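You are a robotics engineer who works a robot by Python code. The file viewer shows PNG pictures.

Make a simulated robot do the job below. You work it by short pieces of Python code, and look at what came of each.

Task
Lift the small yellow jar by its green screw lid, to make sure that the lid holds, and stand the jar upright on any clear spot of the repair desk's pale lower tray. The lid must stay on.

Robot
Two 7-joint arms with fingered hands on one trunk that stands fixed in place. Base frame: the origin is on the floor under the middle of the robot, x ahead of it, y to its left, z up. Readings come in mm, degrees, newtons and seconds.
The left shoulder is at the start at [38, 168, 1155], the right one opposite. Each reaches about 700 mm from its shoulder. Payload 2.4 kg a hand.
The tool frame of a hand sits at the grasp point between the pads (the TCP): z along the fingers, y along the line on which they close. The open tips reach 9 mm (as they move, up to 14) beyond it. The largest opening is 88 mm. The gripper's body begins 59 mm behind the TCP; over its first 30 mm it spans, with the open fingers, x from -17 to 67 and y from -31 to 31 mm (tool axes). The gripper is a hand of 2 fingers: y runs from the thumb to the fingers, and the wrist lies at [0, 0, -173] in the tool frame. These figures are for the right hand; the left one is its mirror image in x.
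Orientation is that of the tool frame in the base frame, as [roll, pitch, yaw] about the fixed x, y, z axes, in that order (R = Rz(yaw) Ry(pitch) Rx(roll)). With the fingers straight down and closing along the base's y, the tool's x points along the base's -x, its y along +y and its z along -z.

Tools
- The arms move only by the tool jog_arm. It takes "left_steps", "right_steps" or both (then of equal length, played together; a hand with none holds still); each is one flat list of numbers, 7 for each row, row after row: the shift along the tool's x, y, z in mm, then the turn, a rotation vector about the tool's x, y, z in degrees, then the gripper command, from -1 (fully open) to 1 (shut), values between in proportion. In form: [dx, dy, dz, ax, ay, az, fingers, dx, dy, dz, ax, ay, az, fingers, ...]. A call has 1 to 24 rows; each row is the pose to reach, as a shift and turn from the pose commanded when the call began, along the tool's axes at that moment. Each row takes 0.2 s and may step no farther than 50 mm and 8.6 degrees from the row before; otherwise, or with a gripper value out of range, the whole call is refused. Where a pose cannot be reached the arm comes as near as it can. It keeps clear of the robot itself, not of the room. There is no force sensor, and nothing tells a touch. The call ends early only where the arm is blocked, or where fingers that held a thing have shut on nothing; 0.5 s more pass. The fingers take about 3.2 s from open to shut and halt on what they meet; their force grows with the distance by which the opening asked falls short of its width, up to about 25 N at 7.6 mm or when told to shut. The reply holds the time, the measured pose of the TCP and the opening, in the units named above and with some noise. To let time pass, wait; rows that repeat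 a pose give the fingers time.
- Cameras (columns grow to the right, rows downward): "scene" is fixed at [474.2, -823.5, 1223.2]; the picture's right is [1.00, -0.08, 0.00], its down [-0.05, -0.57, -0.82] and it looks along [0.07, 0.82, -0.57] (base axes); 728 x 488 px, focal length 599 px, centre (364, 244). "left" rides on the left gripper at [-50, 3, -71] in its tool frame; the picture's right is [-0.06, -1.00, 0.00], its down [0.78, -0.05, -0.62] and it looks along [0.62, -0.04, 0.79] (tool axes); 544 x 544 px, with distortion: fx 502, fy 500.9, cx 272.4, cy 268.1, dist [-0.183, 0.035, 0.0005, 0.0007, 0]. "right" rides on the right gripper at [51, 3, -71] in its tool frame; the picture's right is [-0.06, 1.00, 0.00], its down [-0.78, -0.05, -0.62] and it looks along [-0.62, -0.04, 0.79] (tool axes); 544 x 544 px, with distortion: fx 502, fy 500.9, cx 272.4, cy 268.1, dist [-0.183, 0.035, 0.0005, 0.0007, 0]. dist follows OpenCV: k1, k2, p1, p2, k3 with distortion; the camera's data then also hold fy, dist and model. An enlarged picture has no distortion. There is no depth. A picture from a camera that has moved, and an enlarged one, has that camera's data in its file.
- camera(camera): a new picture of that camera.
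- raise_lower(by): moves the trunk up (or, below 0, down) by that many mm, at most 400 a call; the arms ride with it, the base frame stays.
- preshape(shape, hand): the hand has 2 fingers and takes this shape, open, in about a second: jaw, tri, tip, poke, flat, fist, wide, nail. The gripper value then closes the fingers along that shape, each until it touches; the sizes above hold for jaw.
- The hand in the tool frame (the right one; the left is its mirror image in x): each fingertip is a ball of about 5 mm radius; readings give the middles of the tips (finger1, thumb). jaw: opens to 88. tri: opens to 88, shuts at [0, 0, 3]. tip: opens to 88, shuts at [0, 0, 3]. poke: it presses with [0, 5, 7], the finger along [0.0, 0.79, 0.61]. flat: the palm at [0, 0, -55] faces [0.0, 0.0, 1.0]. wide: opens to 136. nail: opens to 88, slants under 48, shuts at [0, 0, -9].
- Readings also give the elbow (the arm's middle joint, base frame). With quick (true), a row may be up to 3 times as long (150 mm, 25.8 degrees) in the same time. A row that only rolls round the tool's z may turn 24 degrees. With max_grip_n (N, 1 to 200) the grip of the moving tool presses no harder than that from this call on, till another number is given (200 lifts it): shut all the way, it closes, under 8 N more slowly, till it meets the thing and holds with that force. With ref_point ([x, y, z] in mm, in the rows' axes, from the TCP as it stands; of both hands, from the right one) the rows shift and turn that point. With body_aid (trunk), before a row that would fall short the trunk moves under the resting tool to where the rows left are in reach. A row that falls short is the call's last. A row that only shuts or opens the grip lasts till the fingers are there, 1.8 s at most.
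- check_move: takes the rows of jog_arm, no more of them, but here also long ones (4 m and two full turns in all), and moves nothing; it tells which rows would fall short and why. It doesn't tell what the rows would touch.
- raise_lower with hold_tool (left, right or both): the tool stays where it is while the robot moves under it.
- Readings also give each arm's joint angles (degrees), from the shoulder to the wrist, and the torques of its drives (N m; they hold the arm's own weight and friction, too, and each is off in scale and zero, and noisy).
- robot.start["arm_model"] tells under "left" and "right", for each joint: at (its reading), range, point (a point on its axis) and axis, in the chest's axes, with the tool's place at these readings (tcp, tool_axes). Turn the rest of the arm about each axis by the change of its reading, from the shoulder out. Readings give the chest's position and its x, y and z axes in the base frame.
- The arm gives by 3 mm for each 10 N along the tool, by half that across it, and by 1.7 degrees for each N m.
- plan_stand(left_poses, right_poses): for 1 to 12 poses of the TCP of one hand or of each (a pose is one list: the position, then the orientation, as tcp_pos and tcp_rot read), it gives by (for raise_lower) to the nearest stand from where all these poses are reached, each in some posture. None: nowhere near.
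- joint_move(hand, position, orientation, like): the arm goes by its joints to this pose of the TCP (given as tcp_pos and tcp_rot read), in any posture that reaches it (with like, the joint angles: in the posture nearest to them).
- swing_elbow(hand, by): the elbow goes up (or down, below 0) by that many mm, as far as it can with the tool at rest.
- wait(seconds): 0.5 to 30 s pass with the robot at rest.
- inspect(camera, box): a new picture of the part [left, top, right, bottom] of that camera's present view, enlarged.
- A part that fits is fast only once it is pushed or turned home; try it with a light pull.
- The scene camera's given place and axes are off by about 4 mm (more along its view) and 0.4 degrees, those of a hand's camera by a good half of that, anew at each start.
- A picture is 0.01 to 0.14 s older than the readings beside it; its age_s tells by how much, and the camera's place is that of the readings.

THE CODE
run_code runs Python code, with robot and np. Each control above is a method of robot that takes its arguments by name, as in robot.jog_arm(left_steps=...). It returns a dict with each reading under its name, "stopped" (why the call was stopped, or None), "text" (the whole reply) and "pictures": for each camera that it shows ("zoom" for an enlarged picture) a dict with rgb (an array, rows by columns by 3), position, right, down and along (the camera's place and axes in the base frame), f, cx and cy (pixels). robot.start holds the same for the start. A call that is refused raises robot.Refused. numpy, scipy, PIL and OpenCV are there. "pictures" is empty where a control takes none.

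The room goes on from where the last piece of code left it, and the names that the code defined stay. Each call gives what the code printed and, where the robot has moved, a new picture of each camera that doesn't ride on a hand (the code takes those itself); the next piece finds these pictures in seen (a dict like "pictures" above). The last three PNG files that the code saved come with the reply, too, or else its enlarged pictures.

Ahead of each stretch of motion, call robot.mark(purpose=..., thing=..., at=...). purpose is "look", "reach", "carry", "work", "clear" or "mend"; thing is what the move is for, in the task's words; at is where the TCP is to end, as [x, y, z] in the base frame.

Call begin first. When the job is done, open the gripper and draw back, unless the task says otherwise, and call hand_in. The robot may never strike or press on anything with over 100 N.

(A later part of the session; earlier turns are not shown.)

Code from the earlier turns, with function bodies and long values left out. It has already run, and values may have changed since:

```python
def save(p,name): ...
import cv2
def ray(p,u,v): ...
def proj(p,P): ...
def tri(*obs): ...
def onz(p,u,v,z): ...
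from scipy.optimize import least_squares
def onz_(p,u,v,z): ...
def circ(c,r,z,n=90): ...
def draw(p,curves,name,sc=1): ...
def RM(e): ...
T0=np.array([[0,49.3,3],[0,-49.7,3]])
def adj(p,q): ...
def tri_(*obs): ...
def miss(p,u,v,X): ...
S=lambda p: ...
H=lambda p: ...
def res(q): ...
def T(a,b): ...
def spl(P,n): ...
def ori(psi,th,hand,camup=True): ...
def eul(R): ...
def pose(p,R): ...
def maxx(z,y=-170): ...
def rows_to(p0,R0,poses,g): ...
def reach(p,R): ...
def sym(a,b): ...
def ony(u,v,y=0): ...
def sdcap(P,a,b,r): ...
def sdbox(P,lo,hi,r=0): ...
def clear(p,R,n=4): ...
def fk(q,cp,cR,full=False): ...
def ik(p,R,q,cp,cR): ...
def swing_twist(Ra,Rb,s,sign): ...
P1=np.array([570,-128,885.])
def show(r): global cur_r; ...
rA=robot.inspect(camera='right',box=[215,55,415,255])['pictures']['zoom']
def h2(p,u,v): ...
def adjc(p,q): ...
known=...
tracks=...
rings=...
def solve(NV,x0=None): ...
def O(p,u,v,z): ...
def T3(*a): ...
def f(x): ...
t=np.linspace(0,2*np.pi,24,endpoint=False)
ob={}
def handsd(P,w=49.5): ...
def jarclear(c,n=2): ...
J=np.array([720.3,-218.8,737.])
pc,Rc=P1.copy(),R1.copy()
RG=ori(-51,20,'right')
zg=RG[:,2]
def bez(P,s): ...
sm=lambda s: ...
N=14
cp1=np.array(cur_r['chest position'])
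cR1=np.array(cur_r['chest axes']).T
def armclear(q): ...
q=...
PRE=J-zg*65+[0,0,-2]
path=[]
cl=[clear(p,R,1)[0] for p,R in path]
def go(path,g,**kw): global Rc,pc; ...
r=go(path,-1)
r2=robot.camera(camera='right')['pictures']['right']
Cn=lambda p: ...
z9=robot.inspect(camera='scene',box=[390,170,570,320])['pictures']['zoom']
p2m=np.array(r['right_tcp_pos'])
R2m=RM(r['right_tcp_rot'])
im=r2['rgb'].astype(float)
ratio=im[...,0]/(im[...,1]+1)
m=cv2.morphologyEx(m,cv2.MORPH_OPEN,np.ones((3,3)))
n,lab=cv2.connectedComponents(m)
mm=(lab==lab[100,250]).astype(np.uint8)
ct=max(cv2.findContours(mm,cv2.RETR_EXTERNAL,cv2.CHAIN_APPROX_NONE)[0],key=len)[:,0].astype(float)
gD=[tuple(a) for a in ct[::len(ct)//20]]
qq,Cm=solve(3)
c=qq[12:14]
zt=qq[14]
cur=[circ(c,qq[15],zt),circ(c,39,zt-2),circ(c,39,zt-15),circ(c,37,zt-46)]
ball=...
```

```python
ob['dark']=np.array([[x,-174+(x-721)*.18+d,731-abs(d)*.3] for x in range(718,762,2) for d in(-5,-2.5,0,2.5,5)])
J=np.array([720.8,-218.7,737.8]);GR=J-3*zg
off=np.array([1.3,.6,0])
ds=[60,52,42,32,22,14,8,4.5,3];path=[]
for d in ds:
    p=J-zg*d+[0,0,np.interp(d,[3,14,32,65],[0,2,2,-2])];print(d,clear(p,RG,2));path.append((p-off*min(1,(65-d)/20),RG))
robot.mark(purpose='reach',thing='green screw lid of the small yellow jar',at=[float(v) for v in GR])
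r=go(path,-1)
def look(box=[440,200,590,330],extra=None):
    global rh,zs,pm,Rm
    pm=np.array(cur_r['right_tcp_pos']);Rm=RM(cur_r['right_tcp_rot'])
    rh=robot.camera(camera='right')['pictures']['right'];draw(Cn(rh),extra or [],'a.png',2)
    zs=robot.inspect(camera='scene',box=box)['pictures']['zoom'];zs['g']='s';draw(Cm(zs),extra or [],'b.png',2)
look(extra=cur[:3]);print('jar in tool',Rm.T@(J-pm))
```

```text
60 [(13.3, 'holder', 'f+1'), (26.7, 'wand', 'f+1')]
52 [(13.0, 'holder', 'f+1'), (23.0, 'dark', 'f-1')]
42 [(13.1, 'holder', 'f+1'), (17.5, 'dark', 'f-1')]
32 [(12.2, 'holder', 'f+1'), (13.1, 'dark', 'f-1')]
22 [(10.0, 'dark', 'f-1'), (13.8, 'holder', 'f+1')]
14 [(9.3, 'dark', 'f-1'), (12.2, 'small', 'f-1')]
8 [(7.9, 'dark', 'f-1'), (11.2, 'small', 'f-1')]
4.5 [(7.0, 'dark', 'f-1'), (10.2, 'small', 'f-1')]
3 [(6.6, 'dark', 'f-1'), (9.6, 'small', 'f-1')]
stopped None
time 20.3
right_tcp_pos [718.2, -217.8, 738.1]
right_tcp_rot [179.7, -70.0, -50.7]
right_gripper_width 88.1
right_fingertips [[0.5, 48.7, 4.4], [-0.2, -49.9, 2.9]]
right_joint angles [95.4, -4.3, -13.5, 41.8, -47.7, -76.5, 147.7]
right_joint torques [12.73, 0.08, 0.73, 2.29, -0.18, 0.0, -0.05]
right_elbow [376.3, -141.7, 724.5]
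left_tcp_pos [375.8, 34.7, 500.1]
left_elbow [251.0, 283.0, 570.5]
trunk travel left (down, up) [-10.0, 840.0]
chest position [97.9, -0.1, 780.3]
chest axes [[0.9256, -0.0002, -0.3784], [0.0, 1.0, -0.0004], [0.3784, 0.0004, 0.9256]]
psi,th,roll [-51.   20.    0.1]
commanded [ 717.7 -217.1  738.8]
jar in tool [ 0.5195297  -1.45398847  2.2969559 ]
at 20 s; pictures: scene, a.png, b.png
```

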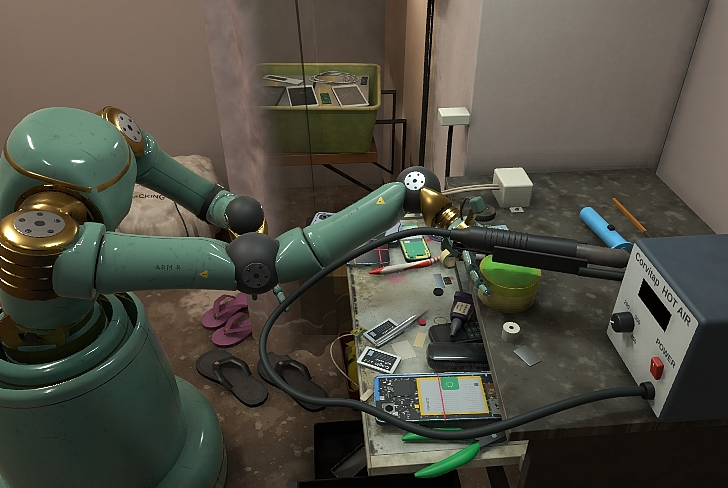

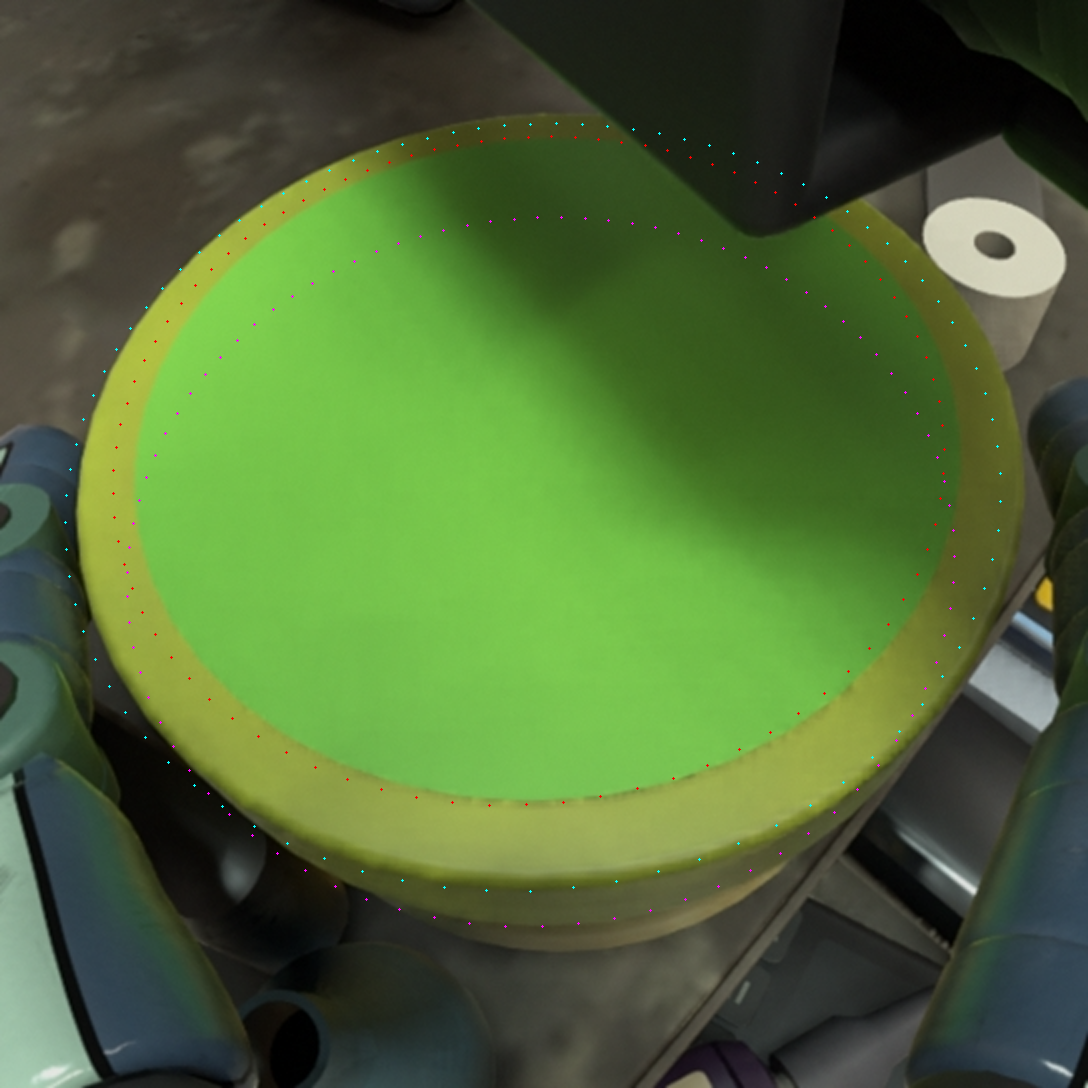

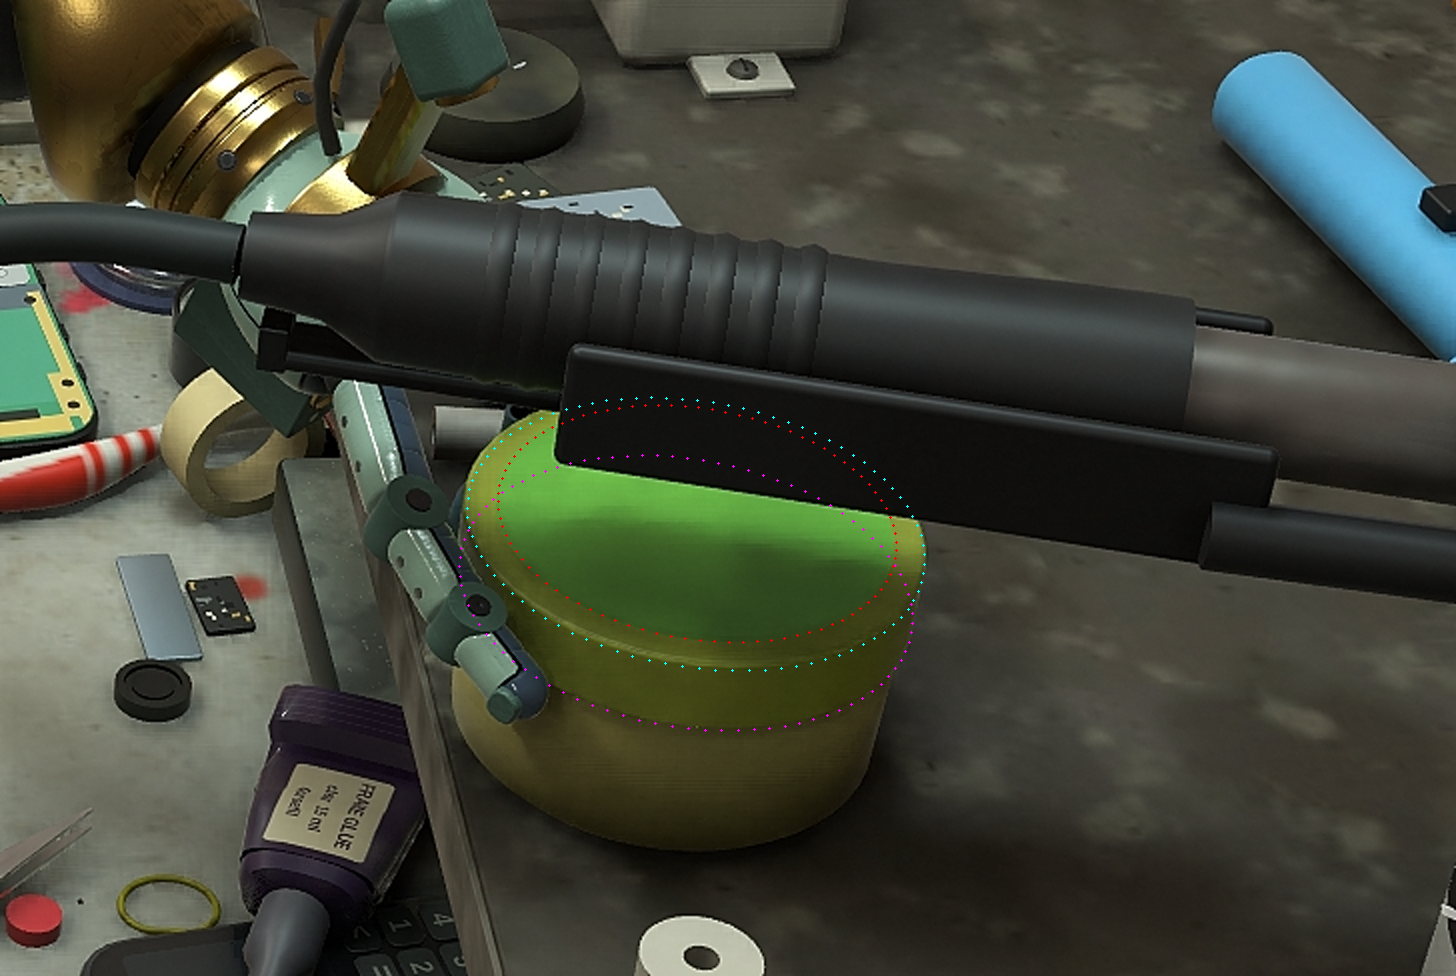

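```python
rh_open=rh;zs_open=zs
robot.mark(purpose='reach',thing='green screw lid of the small yellow jar',at=[float(v) for v in GR])
r=go([(pc,Rc)],1,max_grip_n=18)
look(extra=cur[:3]);print('jar in tool',Rm.T@(J-pm))
```

```text
stopped None
time 21.8
right_tcp_pos [718.2, -217.9, 738.2]
right_tcp_rot [179.7, -70.0, -50.7]
right_gripper_width 72.7
right_fingertips [[-0.5, 40.8, 3.4], [-0.1, -42.2, 4.2]]
right_joint angles [95.4, -4.3, -13.5, 41.8, -47.7, -76.5, 147.7]
right_joint torques [12.83, -0.47, 0.53, 2.19, -0.16, 0.02, -0.02]
right_elbow [376.3, -141.7, 724.5]
left_tcp_pos [375.8, 34.7, 500.1]
left_elbow [251.0, 283.0, 570.5]
trunk travel left (down, up) [-10.0, 840.0]
chest position [97.9, -0.1, 780.3]
chest axes [[0.9256, -0.0002, -0.3784], [0.0, 1.0, -0.0004], [0.3784, 0.0004, 0.9256]]
psi,th,roll [-51.   20.    0.1]
commanded [ 717.7 -217.1  738.8]
jar in tool [ 0.39909355 -1.51712402  2.25810962]
at 22 s; pictures: scene, a.png, b.png
```

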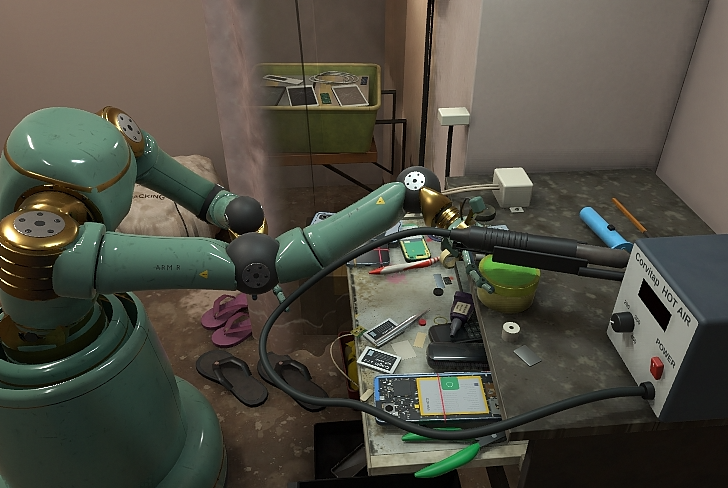

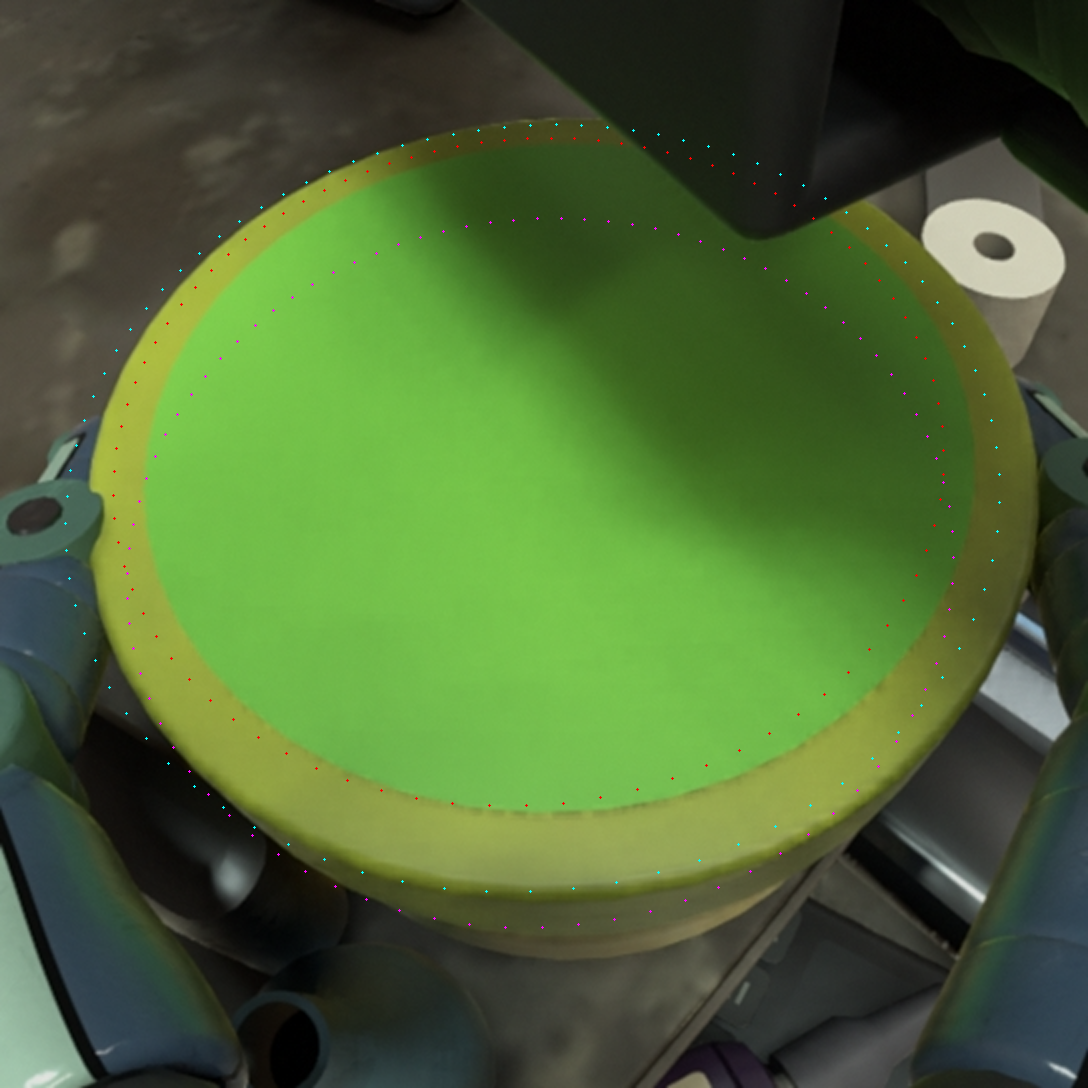

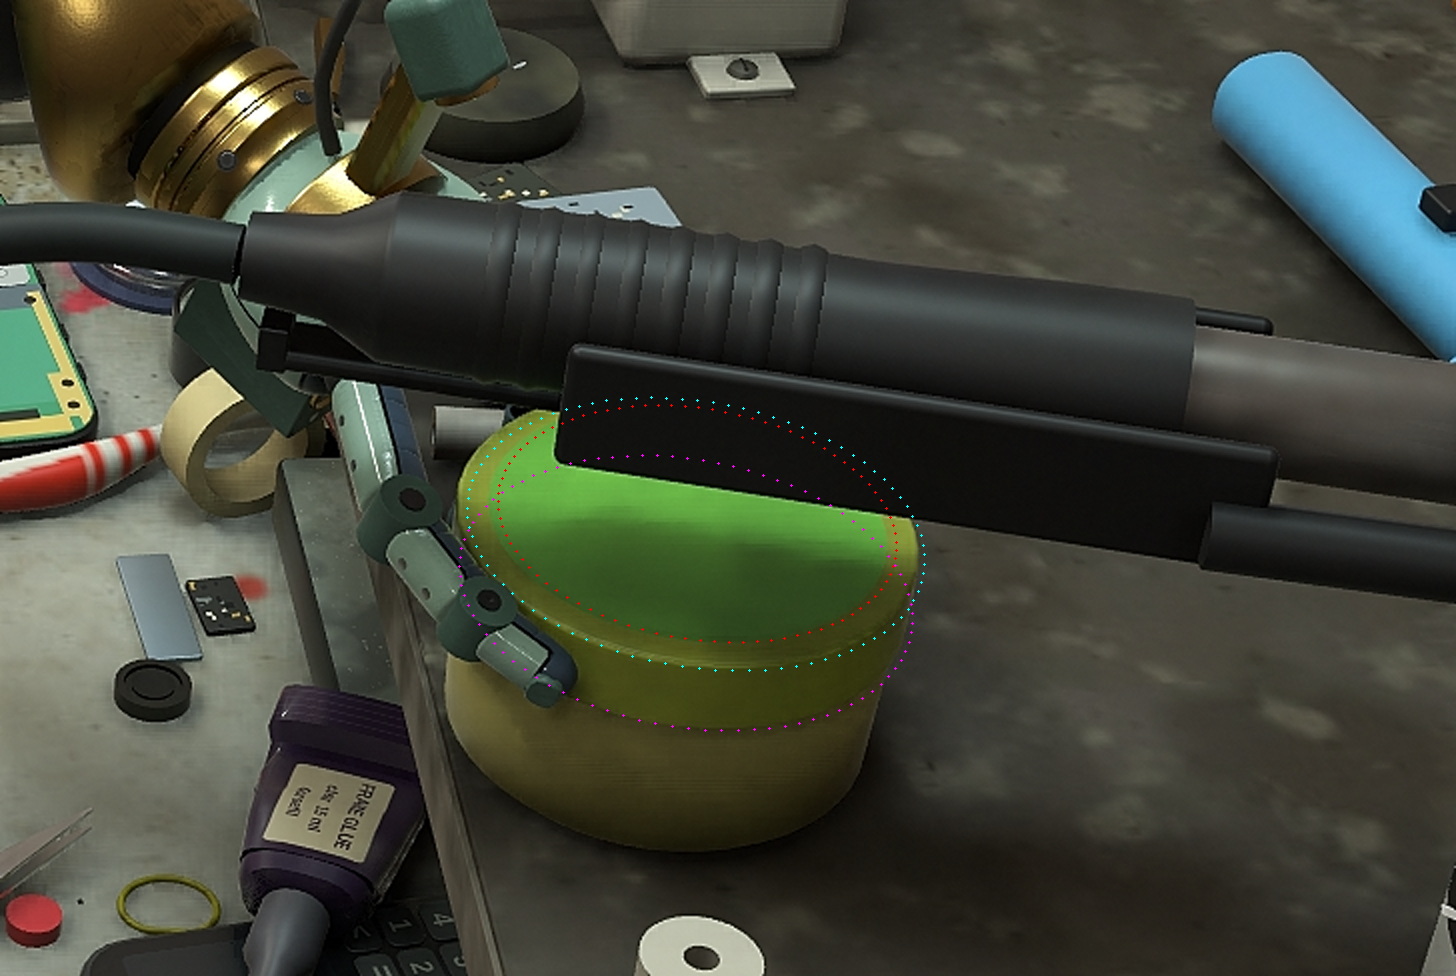

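```python
rh_grip=rh;zs_grip=zs;pm_grip=pm.copy();pc_grip=pc.copy()
robot.mark(purpose='carry',thing='small yellow jar, lifted by its green screw lid',at=[float(v) for v in pc+[-1,-.5,9]])
r=go([(pc+np.array([-1,-.5,9])*s_,Rc) for s_ in(.2,.55,.85,1)],1)
look(extra=cur[3:])
```

```text
stopped None
time 23.0
right_tcp_pos [716.5, -216.8, 747.2]
right_tcp_rot [179.9, -69.9, -50.8]
right_gripper_width 72.6
right_fingertips [[-0.5, 40.8, 3.4], [-0.1, -42.2, 4.2]]
right_joint angles [95.8, -4.3, -13.3, 43.1, -47.5, -77.6, 146.3]
right_joint torques [13.56, -0.83, 0.47, 1.88, -0.22, 0.06, 0.01]
right_elbow [380.4, -138.7, 724.3]
left_tcp_pos [375.8, 34.7, 500.1]
left_elbow [251.0, 283.0, 570.5]
trunk travel left (down, up) [-10.0, 840.0]
chest position [97.9, -0.1, 780.3]
chest axes [[0.9256, -0.0002, -0.3785], [0.0, 1.0, -0.0004], [0.3785, 0.0004, 0.9256]]
psi,th,roll [-50.9  20.1   0. ]
commanded [ 716.7 -217.6  747.8]
at 23 s; pictures: scene, a.png, b.png
```

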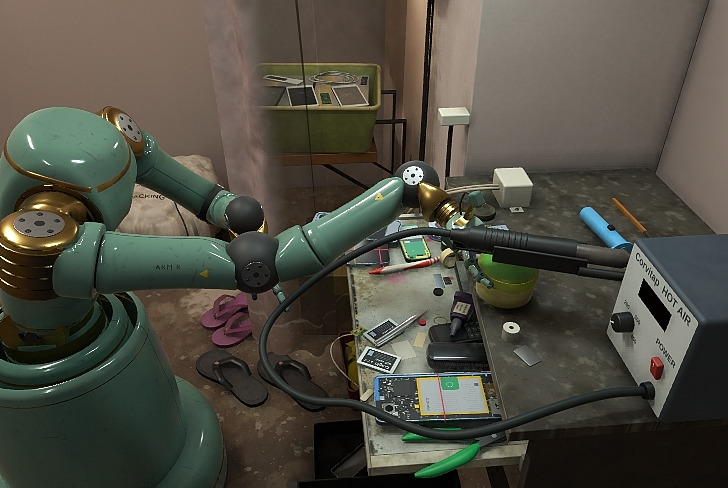

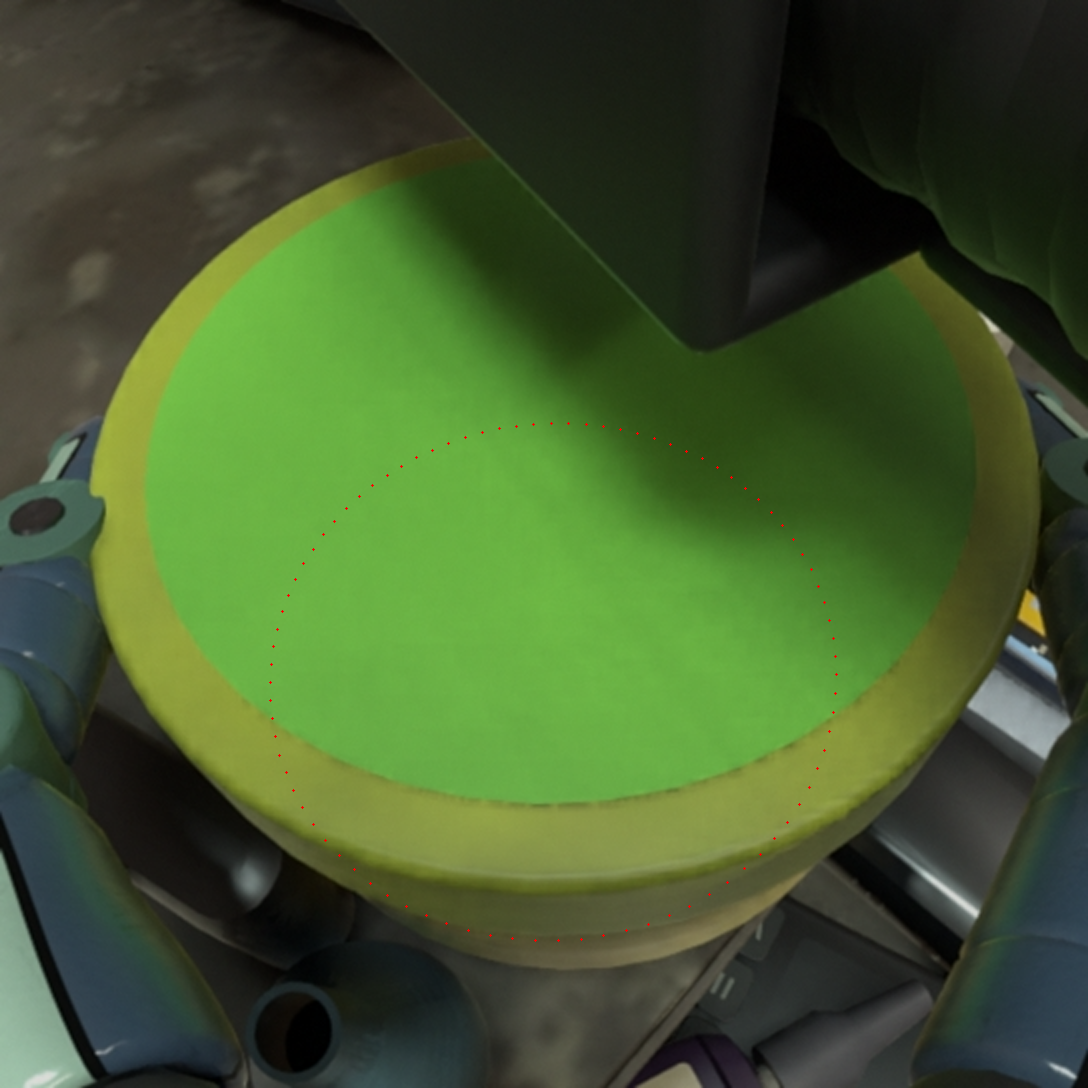

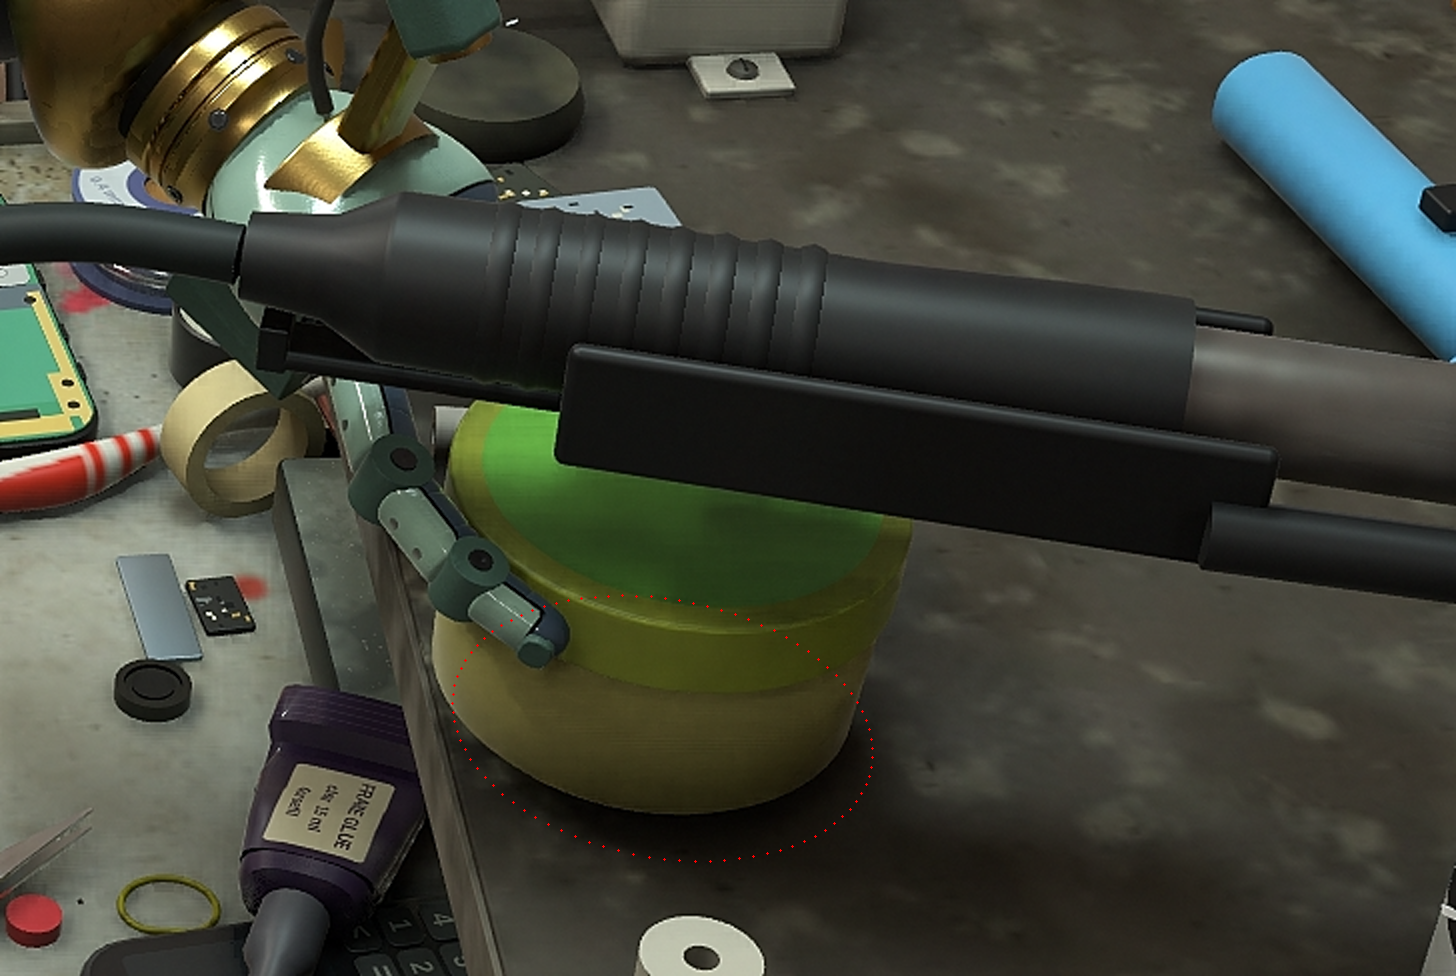

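```python
def lidfit(p,pm,Rm):
    im=cv2.GaussianBlur(p['rgb'],(3,3),0).astype(float);ratio=im[...,0]/(im[...,1]+1)
    m=((ratio<.76)&(im[...,2]<.6*im[...,1])&(im[...,1]>45)).astype(np.uint8);m=cv2.morphologyEx(m,cv2.MORPH_OPEN,np.ones((5,5)))
    n,lab=cv2.connectedComponents(m);mm=(lab==lab[280,250]).astype(np.uint8)
    ct=max(cv2.findContours(mm,cv2.RETR_EXTERNAL,cv2.CHAIN_APPROX_NONE)[0],key=len)[:,0].astype(float)[::8]
    ct=ct[~((ct[:,0]>215)&(ct[:,1]<215))]
    pp=Cn(p);D=np.array([ray(pp,*a)[1] for a in ct]);o=np.array(pp['position'])
    def f(x):
        n=np.array([x[3],x[4],1]);n/=np.linalg.norm(n);P=o+D*(((x[:3]-o)@n)/(D@n))[:,None]
        return np.linalg.norm(P-x[:3],axis=1)-33.9
    s=least_squares(f,np.r_[pm+[0,0,8],0,0],loss='cauchy',f_scale=.2)
    fw=Rm[:2,2]/np.linalg.norm(Rm[:2,2]);n=s.x[3:]
    print('lid top',s.x[:3].round(1),'rel',(s.x[:3]-pm).round(1),'tilt fwd/left',np.degrees([n@fw,n@[-fw[1],fw[0]]]).round(1),'res',np.median(abs(s.fun)).round(2));return s.x
lidfit(rh_grip,pm_grip,RG);lidfit(rh,pm,Rm)
def handsd(P):
    d={}
    for sg in(1,-1):
        d['f%+d'%sg]=np.minimum(np.minimum(sdcap(P,[0,sg*20,-59],[0,sg*41.5,-34],8.5),sdcap(P,[0,sg*41.5,-34],[0,sg*44.5,-11.5],7.5)),sdcap(P,[0,sg*44.5,-11.5],[0,sg*41.5,4],6))
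    d['palm']=sdbox(P,[-19,-31,-100],[19,31,-55],12)
    d['box']=sdbox(P,[-42,-16,-104],[-14,16,-72])
    d['cam']=sdbox(P,[47,-8,-100],[66,13,-71],4)
    d['brk']=sdbox(P,[15,-6,-103],[55,10,-78])
    d['wrist']=np.minimum(sdcap(P,[0,0,-115],[0,0,-140],26),sdcap(P,[0,0,-155],[0,0,-173],36))
    return d
for p,psi in[([717.5,-217.5,747.2],-51),([708,-221,748],-56),([695,-223,749],-61),([695,-223,753],-66),([675,-218,750],-64),([675,-218,756],-68),([655,-202,752],-64),([655,-202,760],-68),([635,-178,755],-62),([635,-178,762],-65),([615,-148,755],-56),([615,-148,762],-56),([598,-122,745],-46)]:
    p=np.array(p,float);R=ori(psi,18,'right');print(p,psi,clear(p,R,3),jarclear(p+R[:,2]*1.6))
```

```text
lid top [ 718.6 -220.1  745.3] rel [ 0.4 -2.2  7.1] tilt fwd/left [-0.  -0.2] res 0.03
lid top [ 716.2 -217.9  754.7] rel [-0.3 -1.1  7.5] tilt fwd/left [ 1.9 -0.3] res 0.04
[ 717.5 -217.5  747.2] -51 [(11.9, 'holder', 'f+1'), (14.7, 'dark', 'f-1'), (15.6, 'holder', 'palm')] [(-0.6, 'small'), (-0.1, 'bottle')]
[ 708. -221.  748.] -56 [(10.6, 'holder', 'f+1'), (14.2, 'holder', 'palm'), (17.1, 'dark', 'f-1')] [(2.0, 'bottle'), (3.9, 'small')]
[ 695. -223.  749.] -61 [(9.2, 'holder', 'f+1'), (13.0, 'holder', 'palm'), (18.0, 'bottle', 'f-1')] [(4.9, 'bottle'), (10.3, 'small')]
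[ 695. -223.  753.] -66 [(6.4, 'holder', 'f+1'), (17.5, 'holder', 'palm'), (19.2, 'wand', 'f+1')] [(5.9, 'bottle'), (10.4, 'small')]
[ 675. -218.  750.] -64 [(16.3, 'holder', 'f+1'), (16.4, 'bottle', 'f-1'), (19.2, 'hose', 'palm')] [(7.2, 'bottle'), (12.5, 'desk')]
[ 675. -218.  756.] -68 [(12.7, 'holder', 'f+1'), (16.3, 'hose', 'f+1'), (19.4, 'hose', 'palm')] [(9.2, 'bottle'), (16.0, 'holder')]
[ 655. -202.  752.] -64 [(15.7, 'hose', 'f+1'), (17.0, 'bottle', 'f-1'), (22.3, 'hose', 'palm')] [(9.5, 'bottle'), (14.5, 'desk')]
[ 655. -202.  760.] -68 [(8.9, 'hose', 'f+1'), (23.0, 'holder', 'f-1'), (23.9, 'bottle', 'f-1')] [(12.0, 'holder'), (13.1, 'bottle')]
[ 635. -178.  755.] -62 [(13.4, 'hose', 'f+1'), (28.7, 'bottle', 'f-1'), (35.9, 'hose', 'palm')] [(17.0, 'holder'), (19.0, 'desk')]
[ 635. -178.  762.] -65 [(8.6, 'hose', 'f+1'), (32.3, 'bottle', 'f-1'), (38.6, 'hose', 'palm')] [(10.0, 'holder'), (15.4, 'hose')]
[ 615. -148.  755.] -56 [(18.6, 'hose', 'f+1'), (55.3, 'small', 'f-1'), (56.0, 'hose', 'palm')] [(21.1, 'hose'), (27.0, 'holder')]
[ 615. -148.  762.] -56 [(14.2, 'hose', 'f+1'), (56.7, 'hose', 'palm'), (60.3, 'small', 'f-1')] [(15.3, 'hose'), (23.3, 'holder')]
[ 598. -122.  745.] -46 [(33.0, 'hose', 'f+1'), (66.9, 'desk', 'f-1'), (69.6, 'hose', 'palm')] [(36.7, 'hose'), (49.0, 'desk')]
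at 23 s; pictures: none, as the robot has not moved
```

```python
from scipy.interpolate import PchipInterpolator
G=np.array([586,-110.5,658.5])
WP=np.array([[*pc,-51,20],[712.5,-221.5,748,-53.5,18.8],[703,-224.5,748.3,-58,18],[690,-224.7,749,-62,18],[673,-219.5,752,-63,18],[653,-203.5,756,-62,18],[632,-177,760,-58,18],[612,-146,762,-50,18],[596,-121,750,-40,18],[588,-111.5,722,-29,18],[586,-110.5,692,-22,18],[586,-110.5,670,-20,18]])
tt=[0,2,4,6,8,10,12,14,16,18,20,23]
ip=PchipInterpolator(tt,WP);path=[];q=np.array(cur_r['right_joint angles'])
for i in range(1,24):
    w=ip(i);p=w[:3];R=ori(w[3],w[4],'right');path.append((p,R));q,e=ik(p,R,q,cp1,cR1)
    print(w.round(),clear(p,R,2),jarclear(p+R[:,2]*1.2,1),q.round(),armclear(q))
print(clear(G,ori(-20,18,'right')))
print(robot.check_move(right_steps=rows_to(pc,Rc,path,1))['text'])
```

```text
[ 715. -220.  748.  -52.   19.] [(9.7, 'holder', 'f+1'), (13.2, 'holder', 'palm')] [(1.2, 'bottle')] [ 97.  -4. -14.  39. -48. -77. 149.] ((15.0, 'hose'), array([ 380., -139.,  731.]))
[ 712. -222.  748.  -54.   19.] [(9.7, 'holder', 'f+1'), (12.3, 'holder', 'palm')] [(2.6, 'bottle')] [ 97.  -4. -14.  39. -49. -77. 150.] ((15.0, 'hose'), array([ 380., -139.,  732.]))
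[ 708. -223.  748.  -56.   18.] [(9.7, 'holder', 'f+1'), (11.6, 'holder', 'palm')] [(4.0, 'bottle')] [ 97.  -5. -15.  38. -51. -79. 152.] ((16.0, 'hose'), array([ 380., -138.,  733.]))
[ 703. -224.  748.  -58.   18.] [(9.5, 'holder', 'f+1'), (11.2, 'holder', 'palm')] [(5.1, 'bottle')] [ 98.  -5. -15.  37. -52. -81. 153.] ((18.0, 'hose'), array([ 380., -137.,  734.]))
[ 697. -225.  749.  -60.   18.] [(9.3, 'holder', 'f+1'), (11.3, 'holder', 'palm')] [(5.9, 'bottle')] [ 98.  -5. -15.  37. -53. -83. 154.] ((20.0, 'hose'), array([ 380., -135.,  734.]))
[ 690. -225.  749.  -62.   18.] [(8.7, 'holder', 'f+1'), (11.6, 'holder', 'palm')] [(7.3, 'bottle')] [ 97.  -5. -15.  39. -54. -86. 154.] ((20.0, 'hose'), array([ 379., -135.,  730.]))
[ 682. -223.  750.  -63.   18.] [(10.4, 'holder', 'f+1'), (14.4, 'holder', 'palm')] [(8.6, 'bottle')] [ 95.  -5. -16.  44. -54. -88. 152.] ((18.0, 'hose'), array([ 377., -135.,  720.]))
[ 673. -220.  752.  -63.   18.] [(15.3, 'hose', 'palm'), (15.9, 'holder', 'f+1')] [(9.7, 'bottle')] [ 93.  -5. -16.  49. -55. -91. 150.] ((17.0, 'hose'), array([ 375., -136.,  710.]))
[ 663. -213.  754.  -63.   18.] [(14.3, 'hose', 'f+1'), (14.5, 'hose', 'palm')] [(11.0, 'bottle')] [ 90.  -5. -16.  55. -55. -93. 148.] ((17.0, 'hose'), array([ 372., -135.,  699.]))
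[ 653. -204.  756.  -62.   18.] [(10.6, 'hose', 'f+1'), (17.0, 'hose', 'palm')] [(13.1, 'bottle')] [ 88.  -6. -17.  61. -55. -95. 145.] ((20.0, 'hose'), array([ 368., -132.,  689.]))
[ 642. -191.  758.  -60.   18.] [(6.9, 'hose', 'f+1'), (23.2, 'hose', 'palm')] [(13.7, 'holder')] [ 86.  -6. -18.  66. -55. -97. 142.] ((24.0, 'hose'), array([ 364., -129.,  679.]))
[ 632. -177.  760.  -58.   18.] [(7.2, 'hose', 'f+1'), (32.3, 'hose', 'palm')] [(11.9, 'holder')] [ 83.  -7. -19.  72. -55. -99. 139.] ((30.0, 'hose'), array([ 359., -125.,  669.]))
[ 622. -161.  761.  -54.   18.] [(8.4, 'hose', 'f+1'), (42.7, 'hose', 'palm')] [(12.3, 'holder')] [  81.   -8.  -21.   78.  -55. -100.  136.] ((37.0, 'hose'), array([ 354., -121.,  658.]))
[ 612. -146.  762.  -50.   18.] [(12.4, 'hose', 'f+1'), (52.7, 'hose', 'palm')] [(15.1, 'hose')] [  78.   -8.  -22.   85.  -53. -100.  133.] ((45.0, 'hose'), array([ 348., -119.,  647.]))
[ 603. -132.  758.  -45.   18.] [(19.5, 'hose', 'f+1'), (60.7, 'hose', 'palm')] [(23.5, 'hose')] [  75.   -8.  -23.   90.  -51. -100.  130.] ((46.0, 'tray'), array([ 341., -117.,  635.]))
[ 596. -121.  750.  -40.   18.] [(28.0, 'hose', 'f+1'), (64.7, 'hose', 'palm')] [(33.5, 'hose')] [ 72.  -8. -25.  96. -49. -99. 127.] ((46.0, 'tray'), array([ 332., -119.,  621.]))
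[ 591. -115.  738.  -34.   18.] [(36.8, 'hose', 'f+1'), (63.7, 'hose', 'palm')] [(44.3, 'hose')] [ 68.  -6. -25. 102. -45. -96. 125.] ((47.0, 'tray'), array([ 321., -125.,  605.]))
[ 588. -112.  722.  -29.   18.] [(42.3, 'hose', 'f+1'), (61.2, 'tray', 'box')] [(48.6, 'tray')] [ 64.  -4. -25. 106. -41. -93. 124.] ((47.0, 'tray'), array([ 309., -134.,  590.]))
[ 587. -111.  706.  -25.   18.] [(48.2, 'hose', 'f+1'), (49.9, 'tray', 'box')] [(37.8, 'tray')] [ 60.  -2. -25. 109. -37. -90. 123.] ((46.0, 'tray'), array([ 298., -144.,  577.]))
[ 586. -110.  692.  -22.   18.] [(41.4, 'tray', 'box'), (50.1, 'tray', 'f-1')] [(31.7, 'tray')] [ 57.  -1. -25. 110. -34. -87. 123.] ((43.0, 'tray'), array([ 288., -151.,  568.]))
[ 586. -110.  682.  -21.   18.] [(35.5, 'tray', 'box'), (42.7, 'tray', 'f-1')] [(30.2, 'tray')] [ 55.  -0. -25. 111. -34. -85. 124.] ((39.0, 'tray'), array([ 283., -155.,  563.]))
[ 586. -110.  675.  -20.   18.] [(31.6, 'tray', 'box'), (37.4, 'tray', 'f-1')] [(30.2, 'tray')] [ 54.   1. -25. 111. -33. -84. 124.] ((35.0, 'tray'), array([ 278., -158.,  559.]))
[ 586. -110.  670.  -20.   18.] [(29.8, 'tray', 'box'), (34.6, 'tray', 'f-1')] [(30.2, 'tray')] [ 54.   1. -25. 111. -33. -83. 125.] ((32.0, 'tray'), array([ 275., -159.,  557.]))
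[(27.2, 'tray', 'box'), (27.5, 'tray', 'f-1'), (28.4, 'tray', 'wrist'), (32.2, 'tray', 'palm')]
every row is in reach
right fingertips at the last pose, as now bent (base frame): [[576.0, -150.0, 669.0], [604.0, -72.0, 669.0]]
at 23 s; pictures: scene
```

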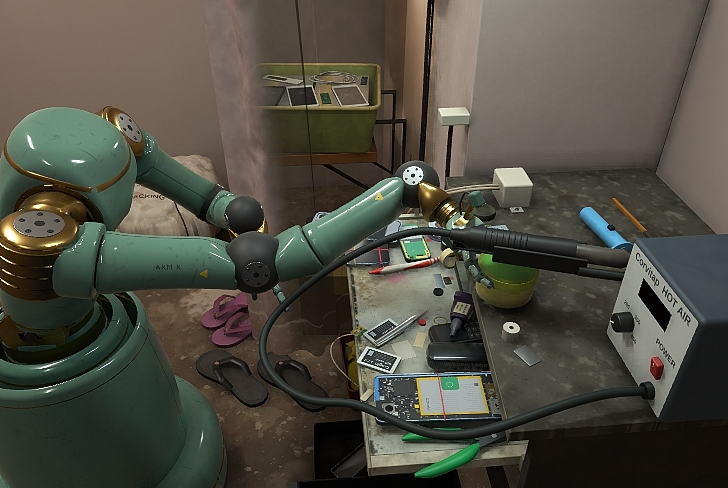

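```python
WP[5,2]=754;WP[6,2]=757.5;WP[7,2]=761.5
ip=PchipInterpolator(tt,WP);path=[(ip(i)[:3],ori(ip(i)[3],ip(i)[4],'right')) for i in range(1,24)]
print(min(clear(p,R,1)[0] for p,R in path))
robot.mark(purpose='carry',thing='small yellow jar to the pale lower tray',at=[float(v) for v in G])
r=go(path,1)
look(box=[320,200,540,360],extra=[circ(G+[1,0,0],37,620)]);lf=lidfit(rh,pm,Rm)
```

```text
(8.7, 'holder', 'f+1')
stopped None
time 28.6
right_tcp_pos [585.6, -110.7, 670.5]
right_tcp_rot [179.3, -71.9, -19.6]
right_gripper_width 71.7
right_fingertips [[-0.5, 40.8, 3.4], [-0.1, -40.7, 3.7]]
right_joint angles [54.2, 1.7, -26.3, 111.4, -32.6, -84.6, 125.3]
right_joint torques [8.91, -1.55, 1.14, 1.48, -0.11, 0.14, 0.01]
right_elbow [277.6, -164.0, 558.3]
left_tcp_pos [375.8, 34.7, 500.1]
left_elbow [248.5, 282.8, 571.5]
trunk travel left (down, up) [-10.0, 840.0]
chest position [97.4, -0.1, 780.3]
chest axes [[0.9259, -0.0002, -0.3778], [0.0, 1.0, -0.0004], [0.3778, 0.0004, 0.9259]]
psi,th,roll [-20.3  18.1   0.2]
commanded [ 586.  -110.5  670. ]
lid top [ 585.3 -110.   677.6] rel [-0.3  0.7  7.1] tilt fwd/left [-0. -1.] res 0.04
at 29 s; pictures: scene, a.png, b.png
```

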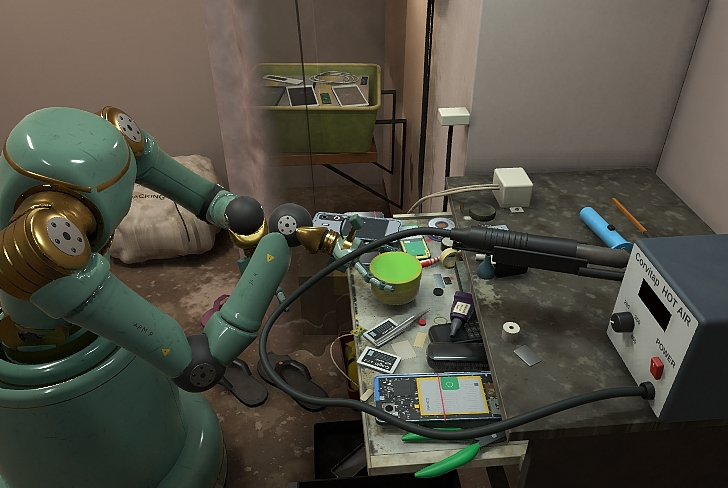

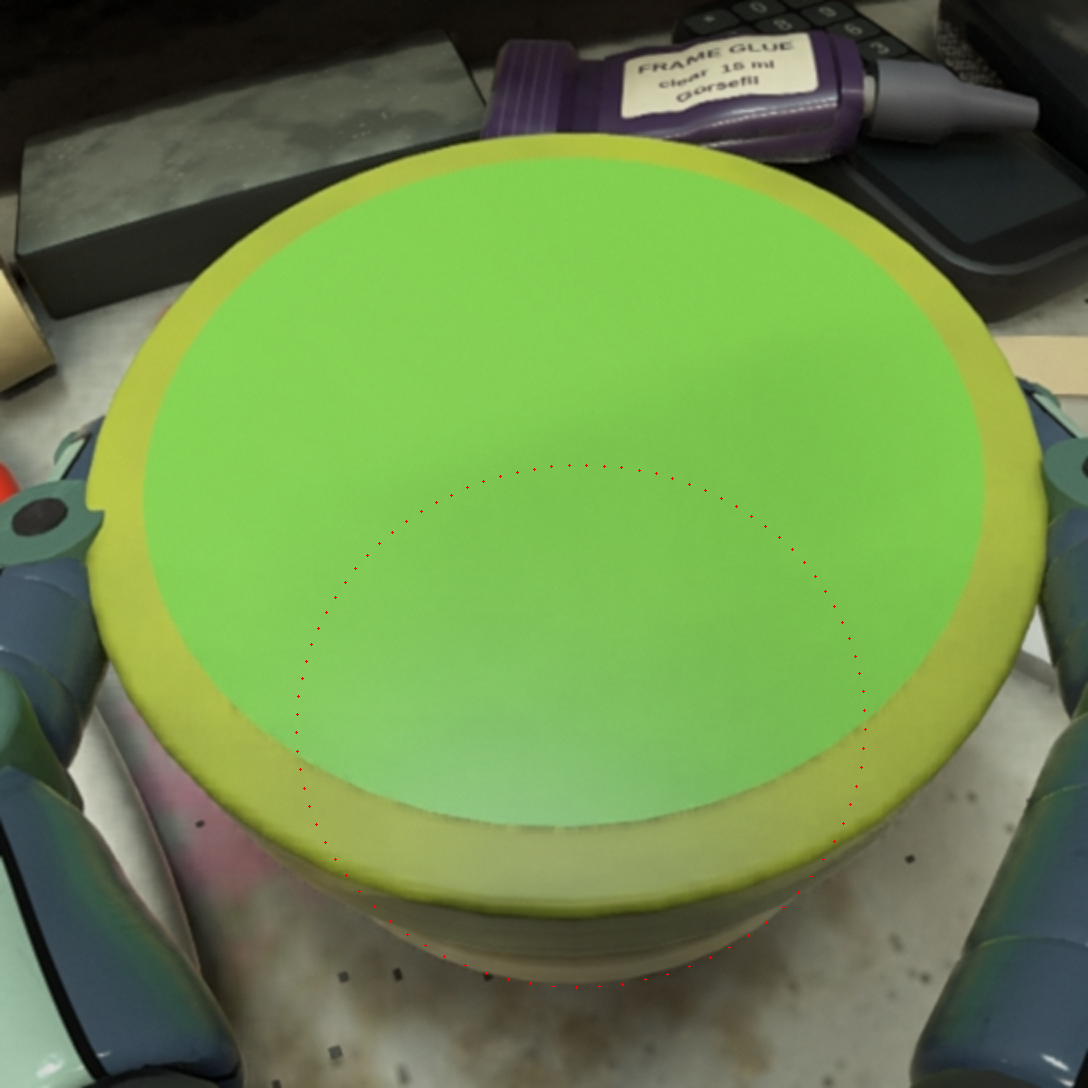

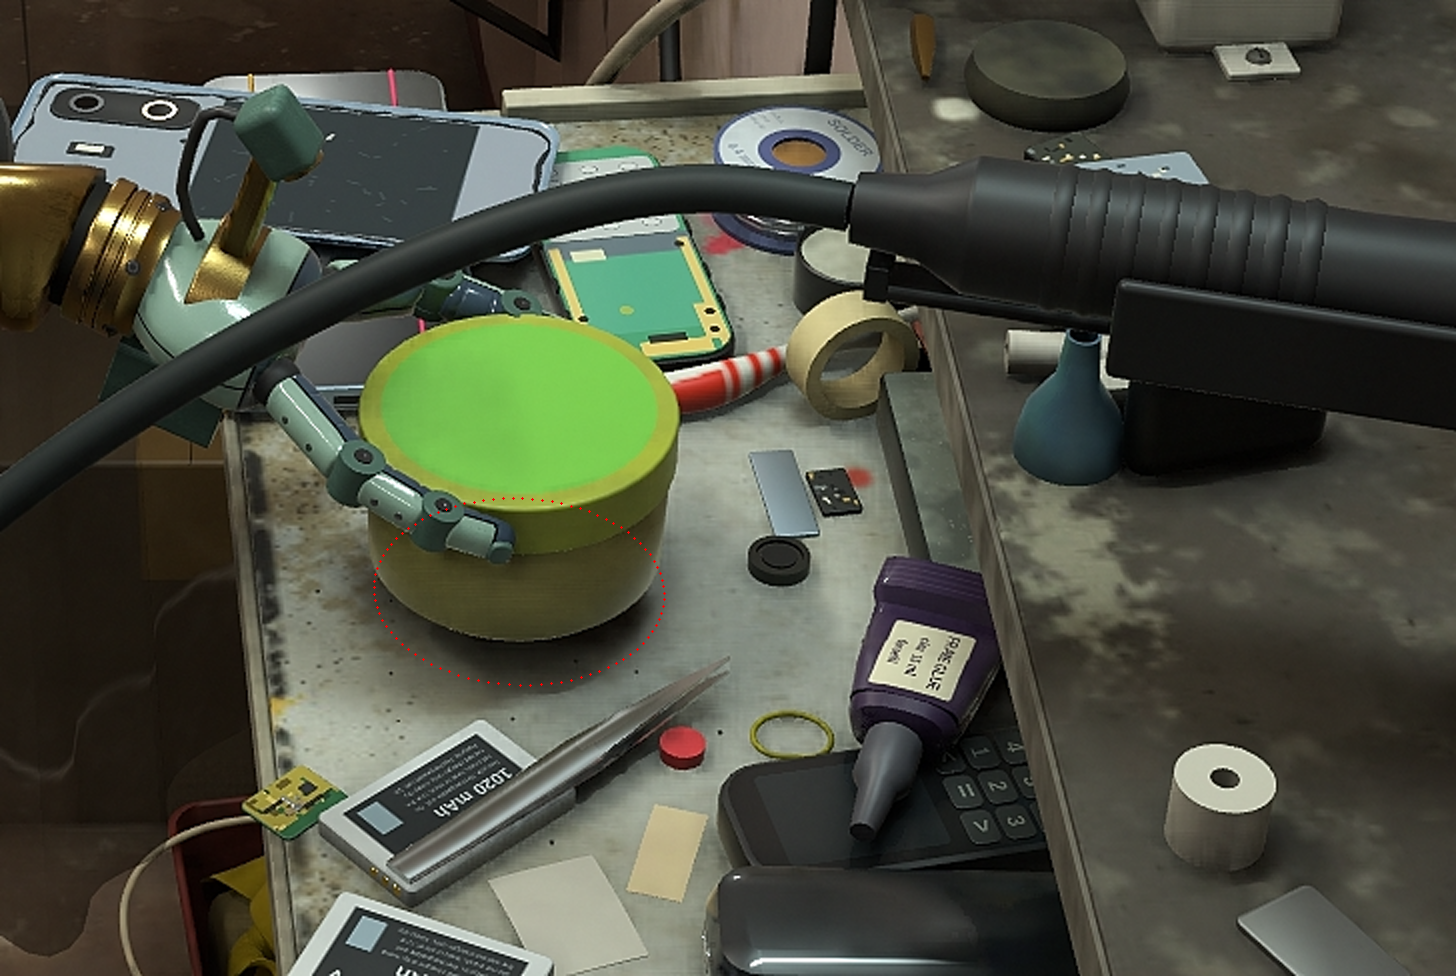

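```python
robot.mark(purpose='carry',thing='small yellow jar onto the pale lower tray',at=[586,-110.5,657])
r=go([(pc+np.array([0,0,-d]),Rc) for d in(3,7,10,12,13)],1)
look(box=[340,230,470,330],extra=[circ(G+[0,0,0],37,620)]);lf=lidfit(rh,pm,Rm)
```

```text
stopped None
time 29.7
right_tcp_pos [586.3, -109.4, 658.7]
right_tcp_rot [179.3, -71.9, -19.5]
right_gripper_width 71.7
right_fingertips [[-0.5, 40.8, 3.4], [-0.1, -40.7, 3.7]]
right_joint angles [52.5, 2.0, -26.6, 110.7, -33.4, -82.7, 126.7]
right_joint torques [6.8, -1.53, 1.0, 0.97, -0.05, 0.02, 0.05]
right_elbow [273.5, -163.4, 553.0]
left_tcp_pos [375.8, 34.7, 500.2]
left_elbow [248.5, 282.8, 571.5]
trunk travel left (down, up) [-10.0, 840.0]
chest position [97.2, 0.0, 780.4]
chest axes [[0.926, -0.0002, -0.3776], [0.0, 1.0, -0.0005], [0.3776, 0.0004, 0.926]]
psi,th,roll [-20.2  18.1   0.2]
commanded [ 586.  -110.5  657. ]
lid top [ 587.  -110.5  666.2] rel [ 0.7 -1.1  7.5] tilt fwd/left [ 0.1 -0.7] res 0.06
at 30 s; pictures: scene, a.png, b.png
```

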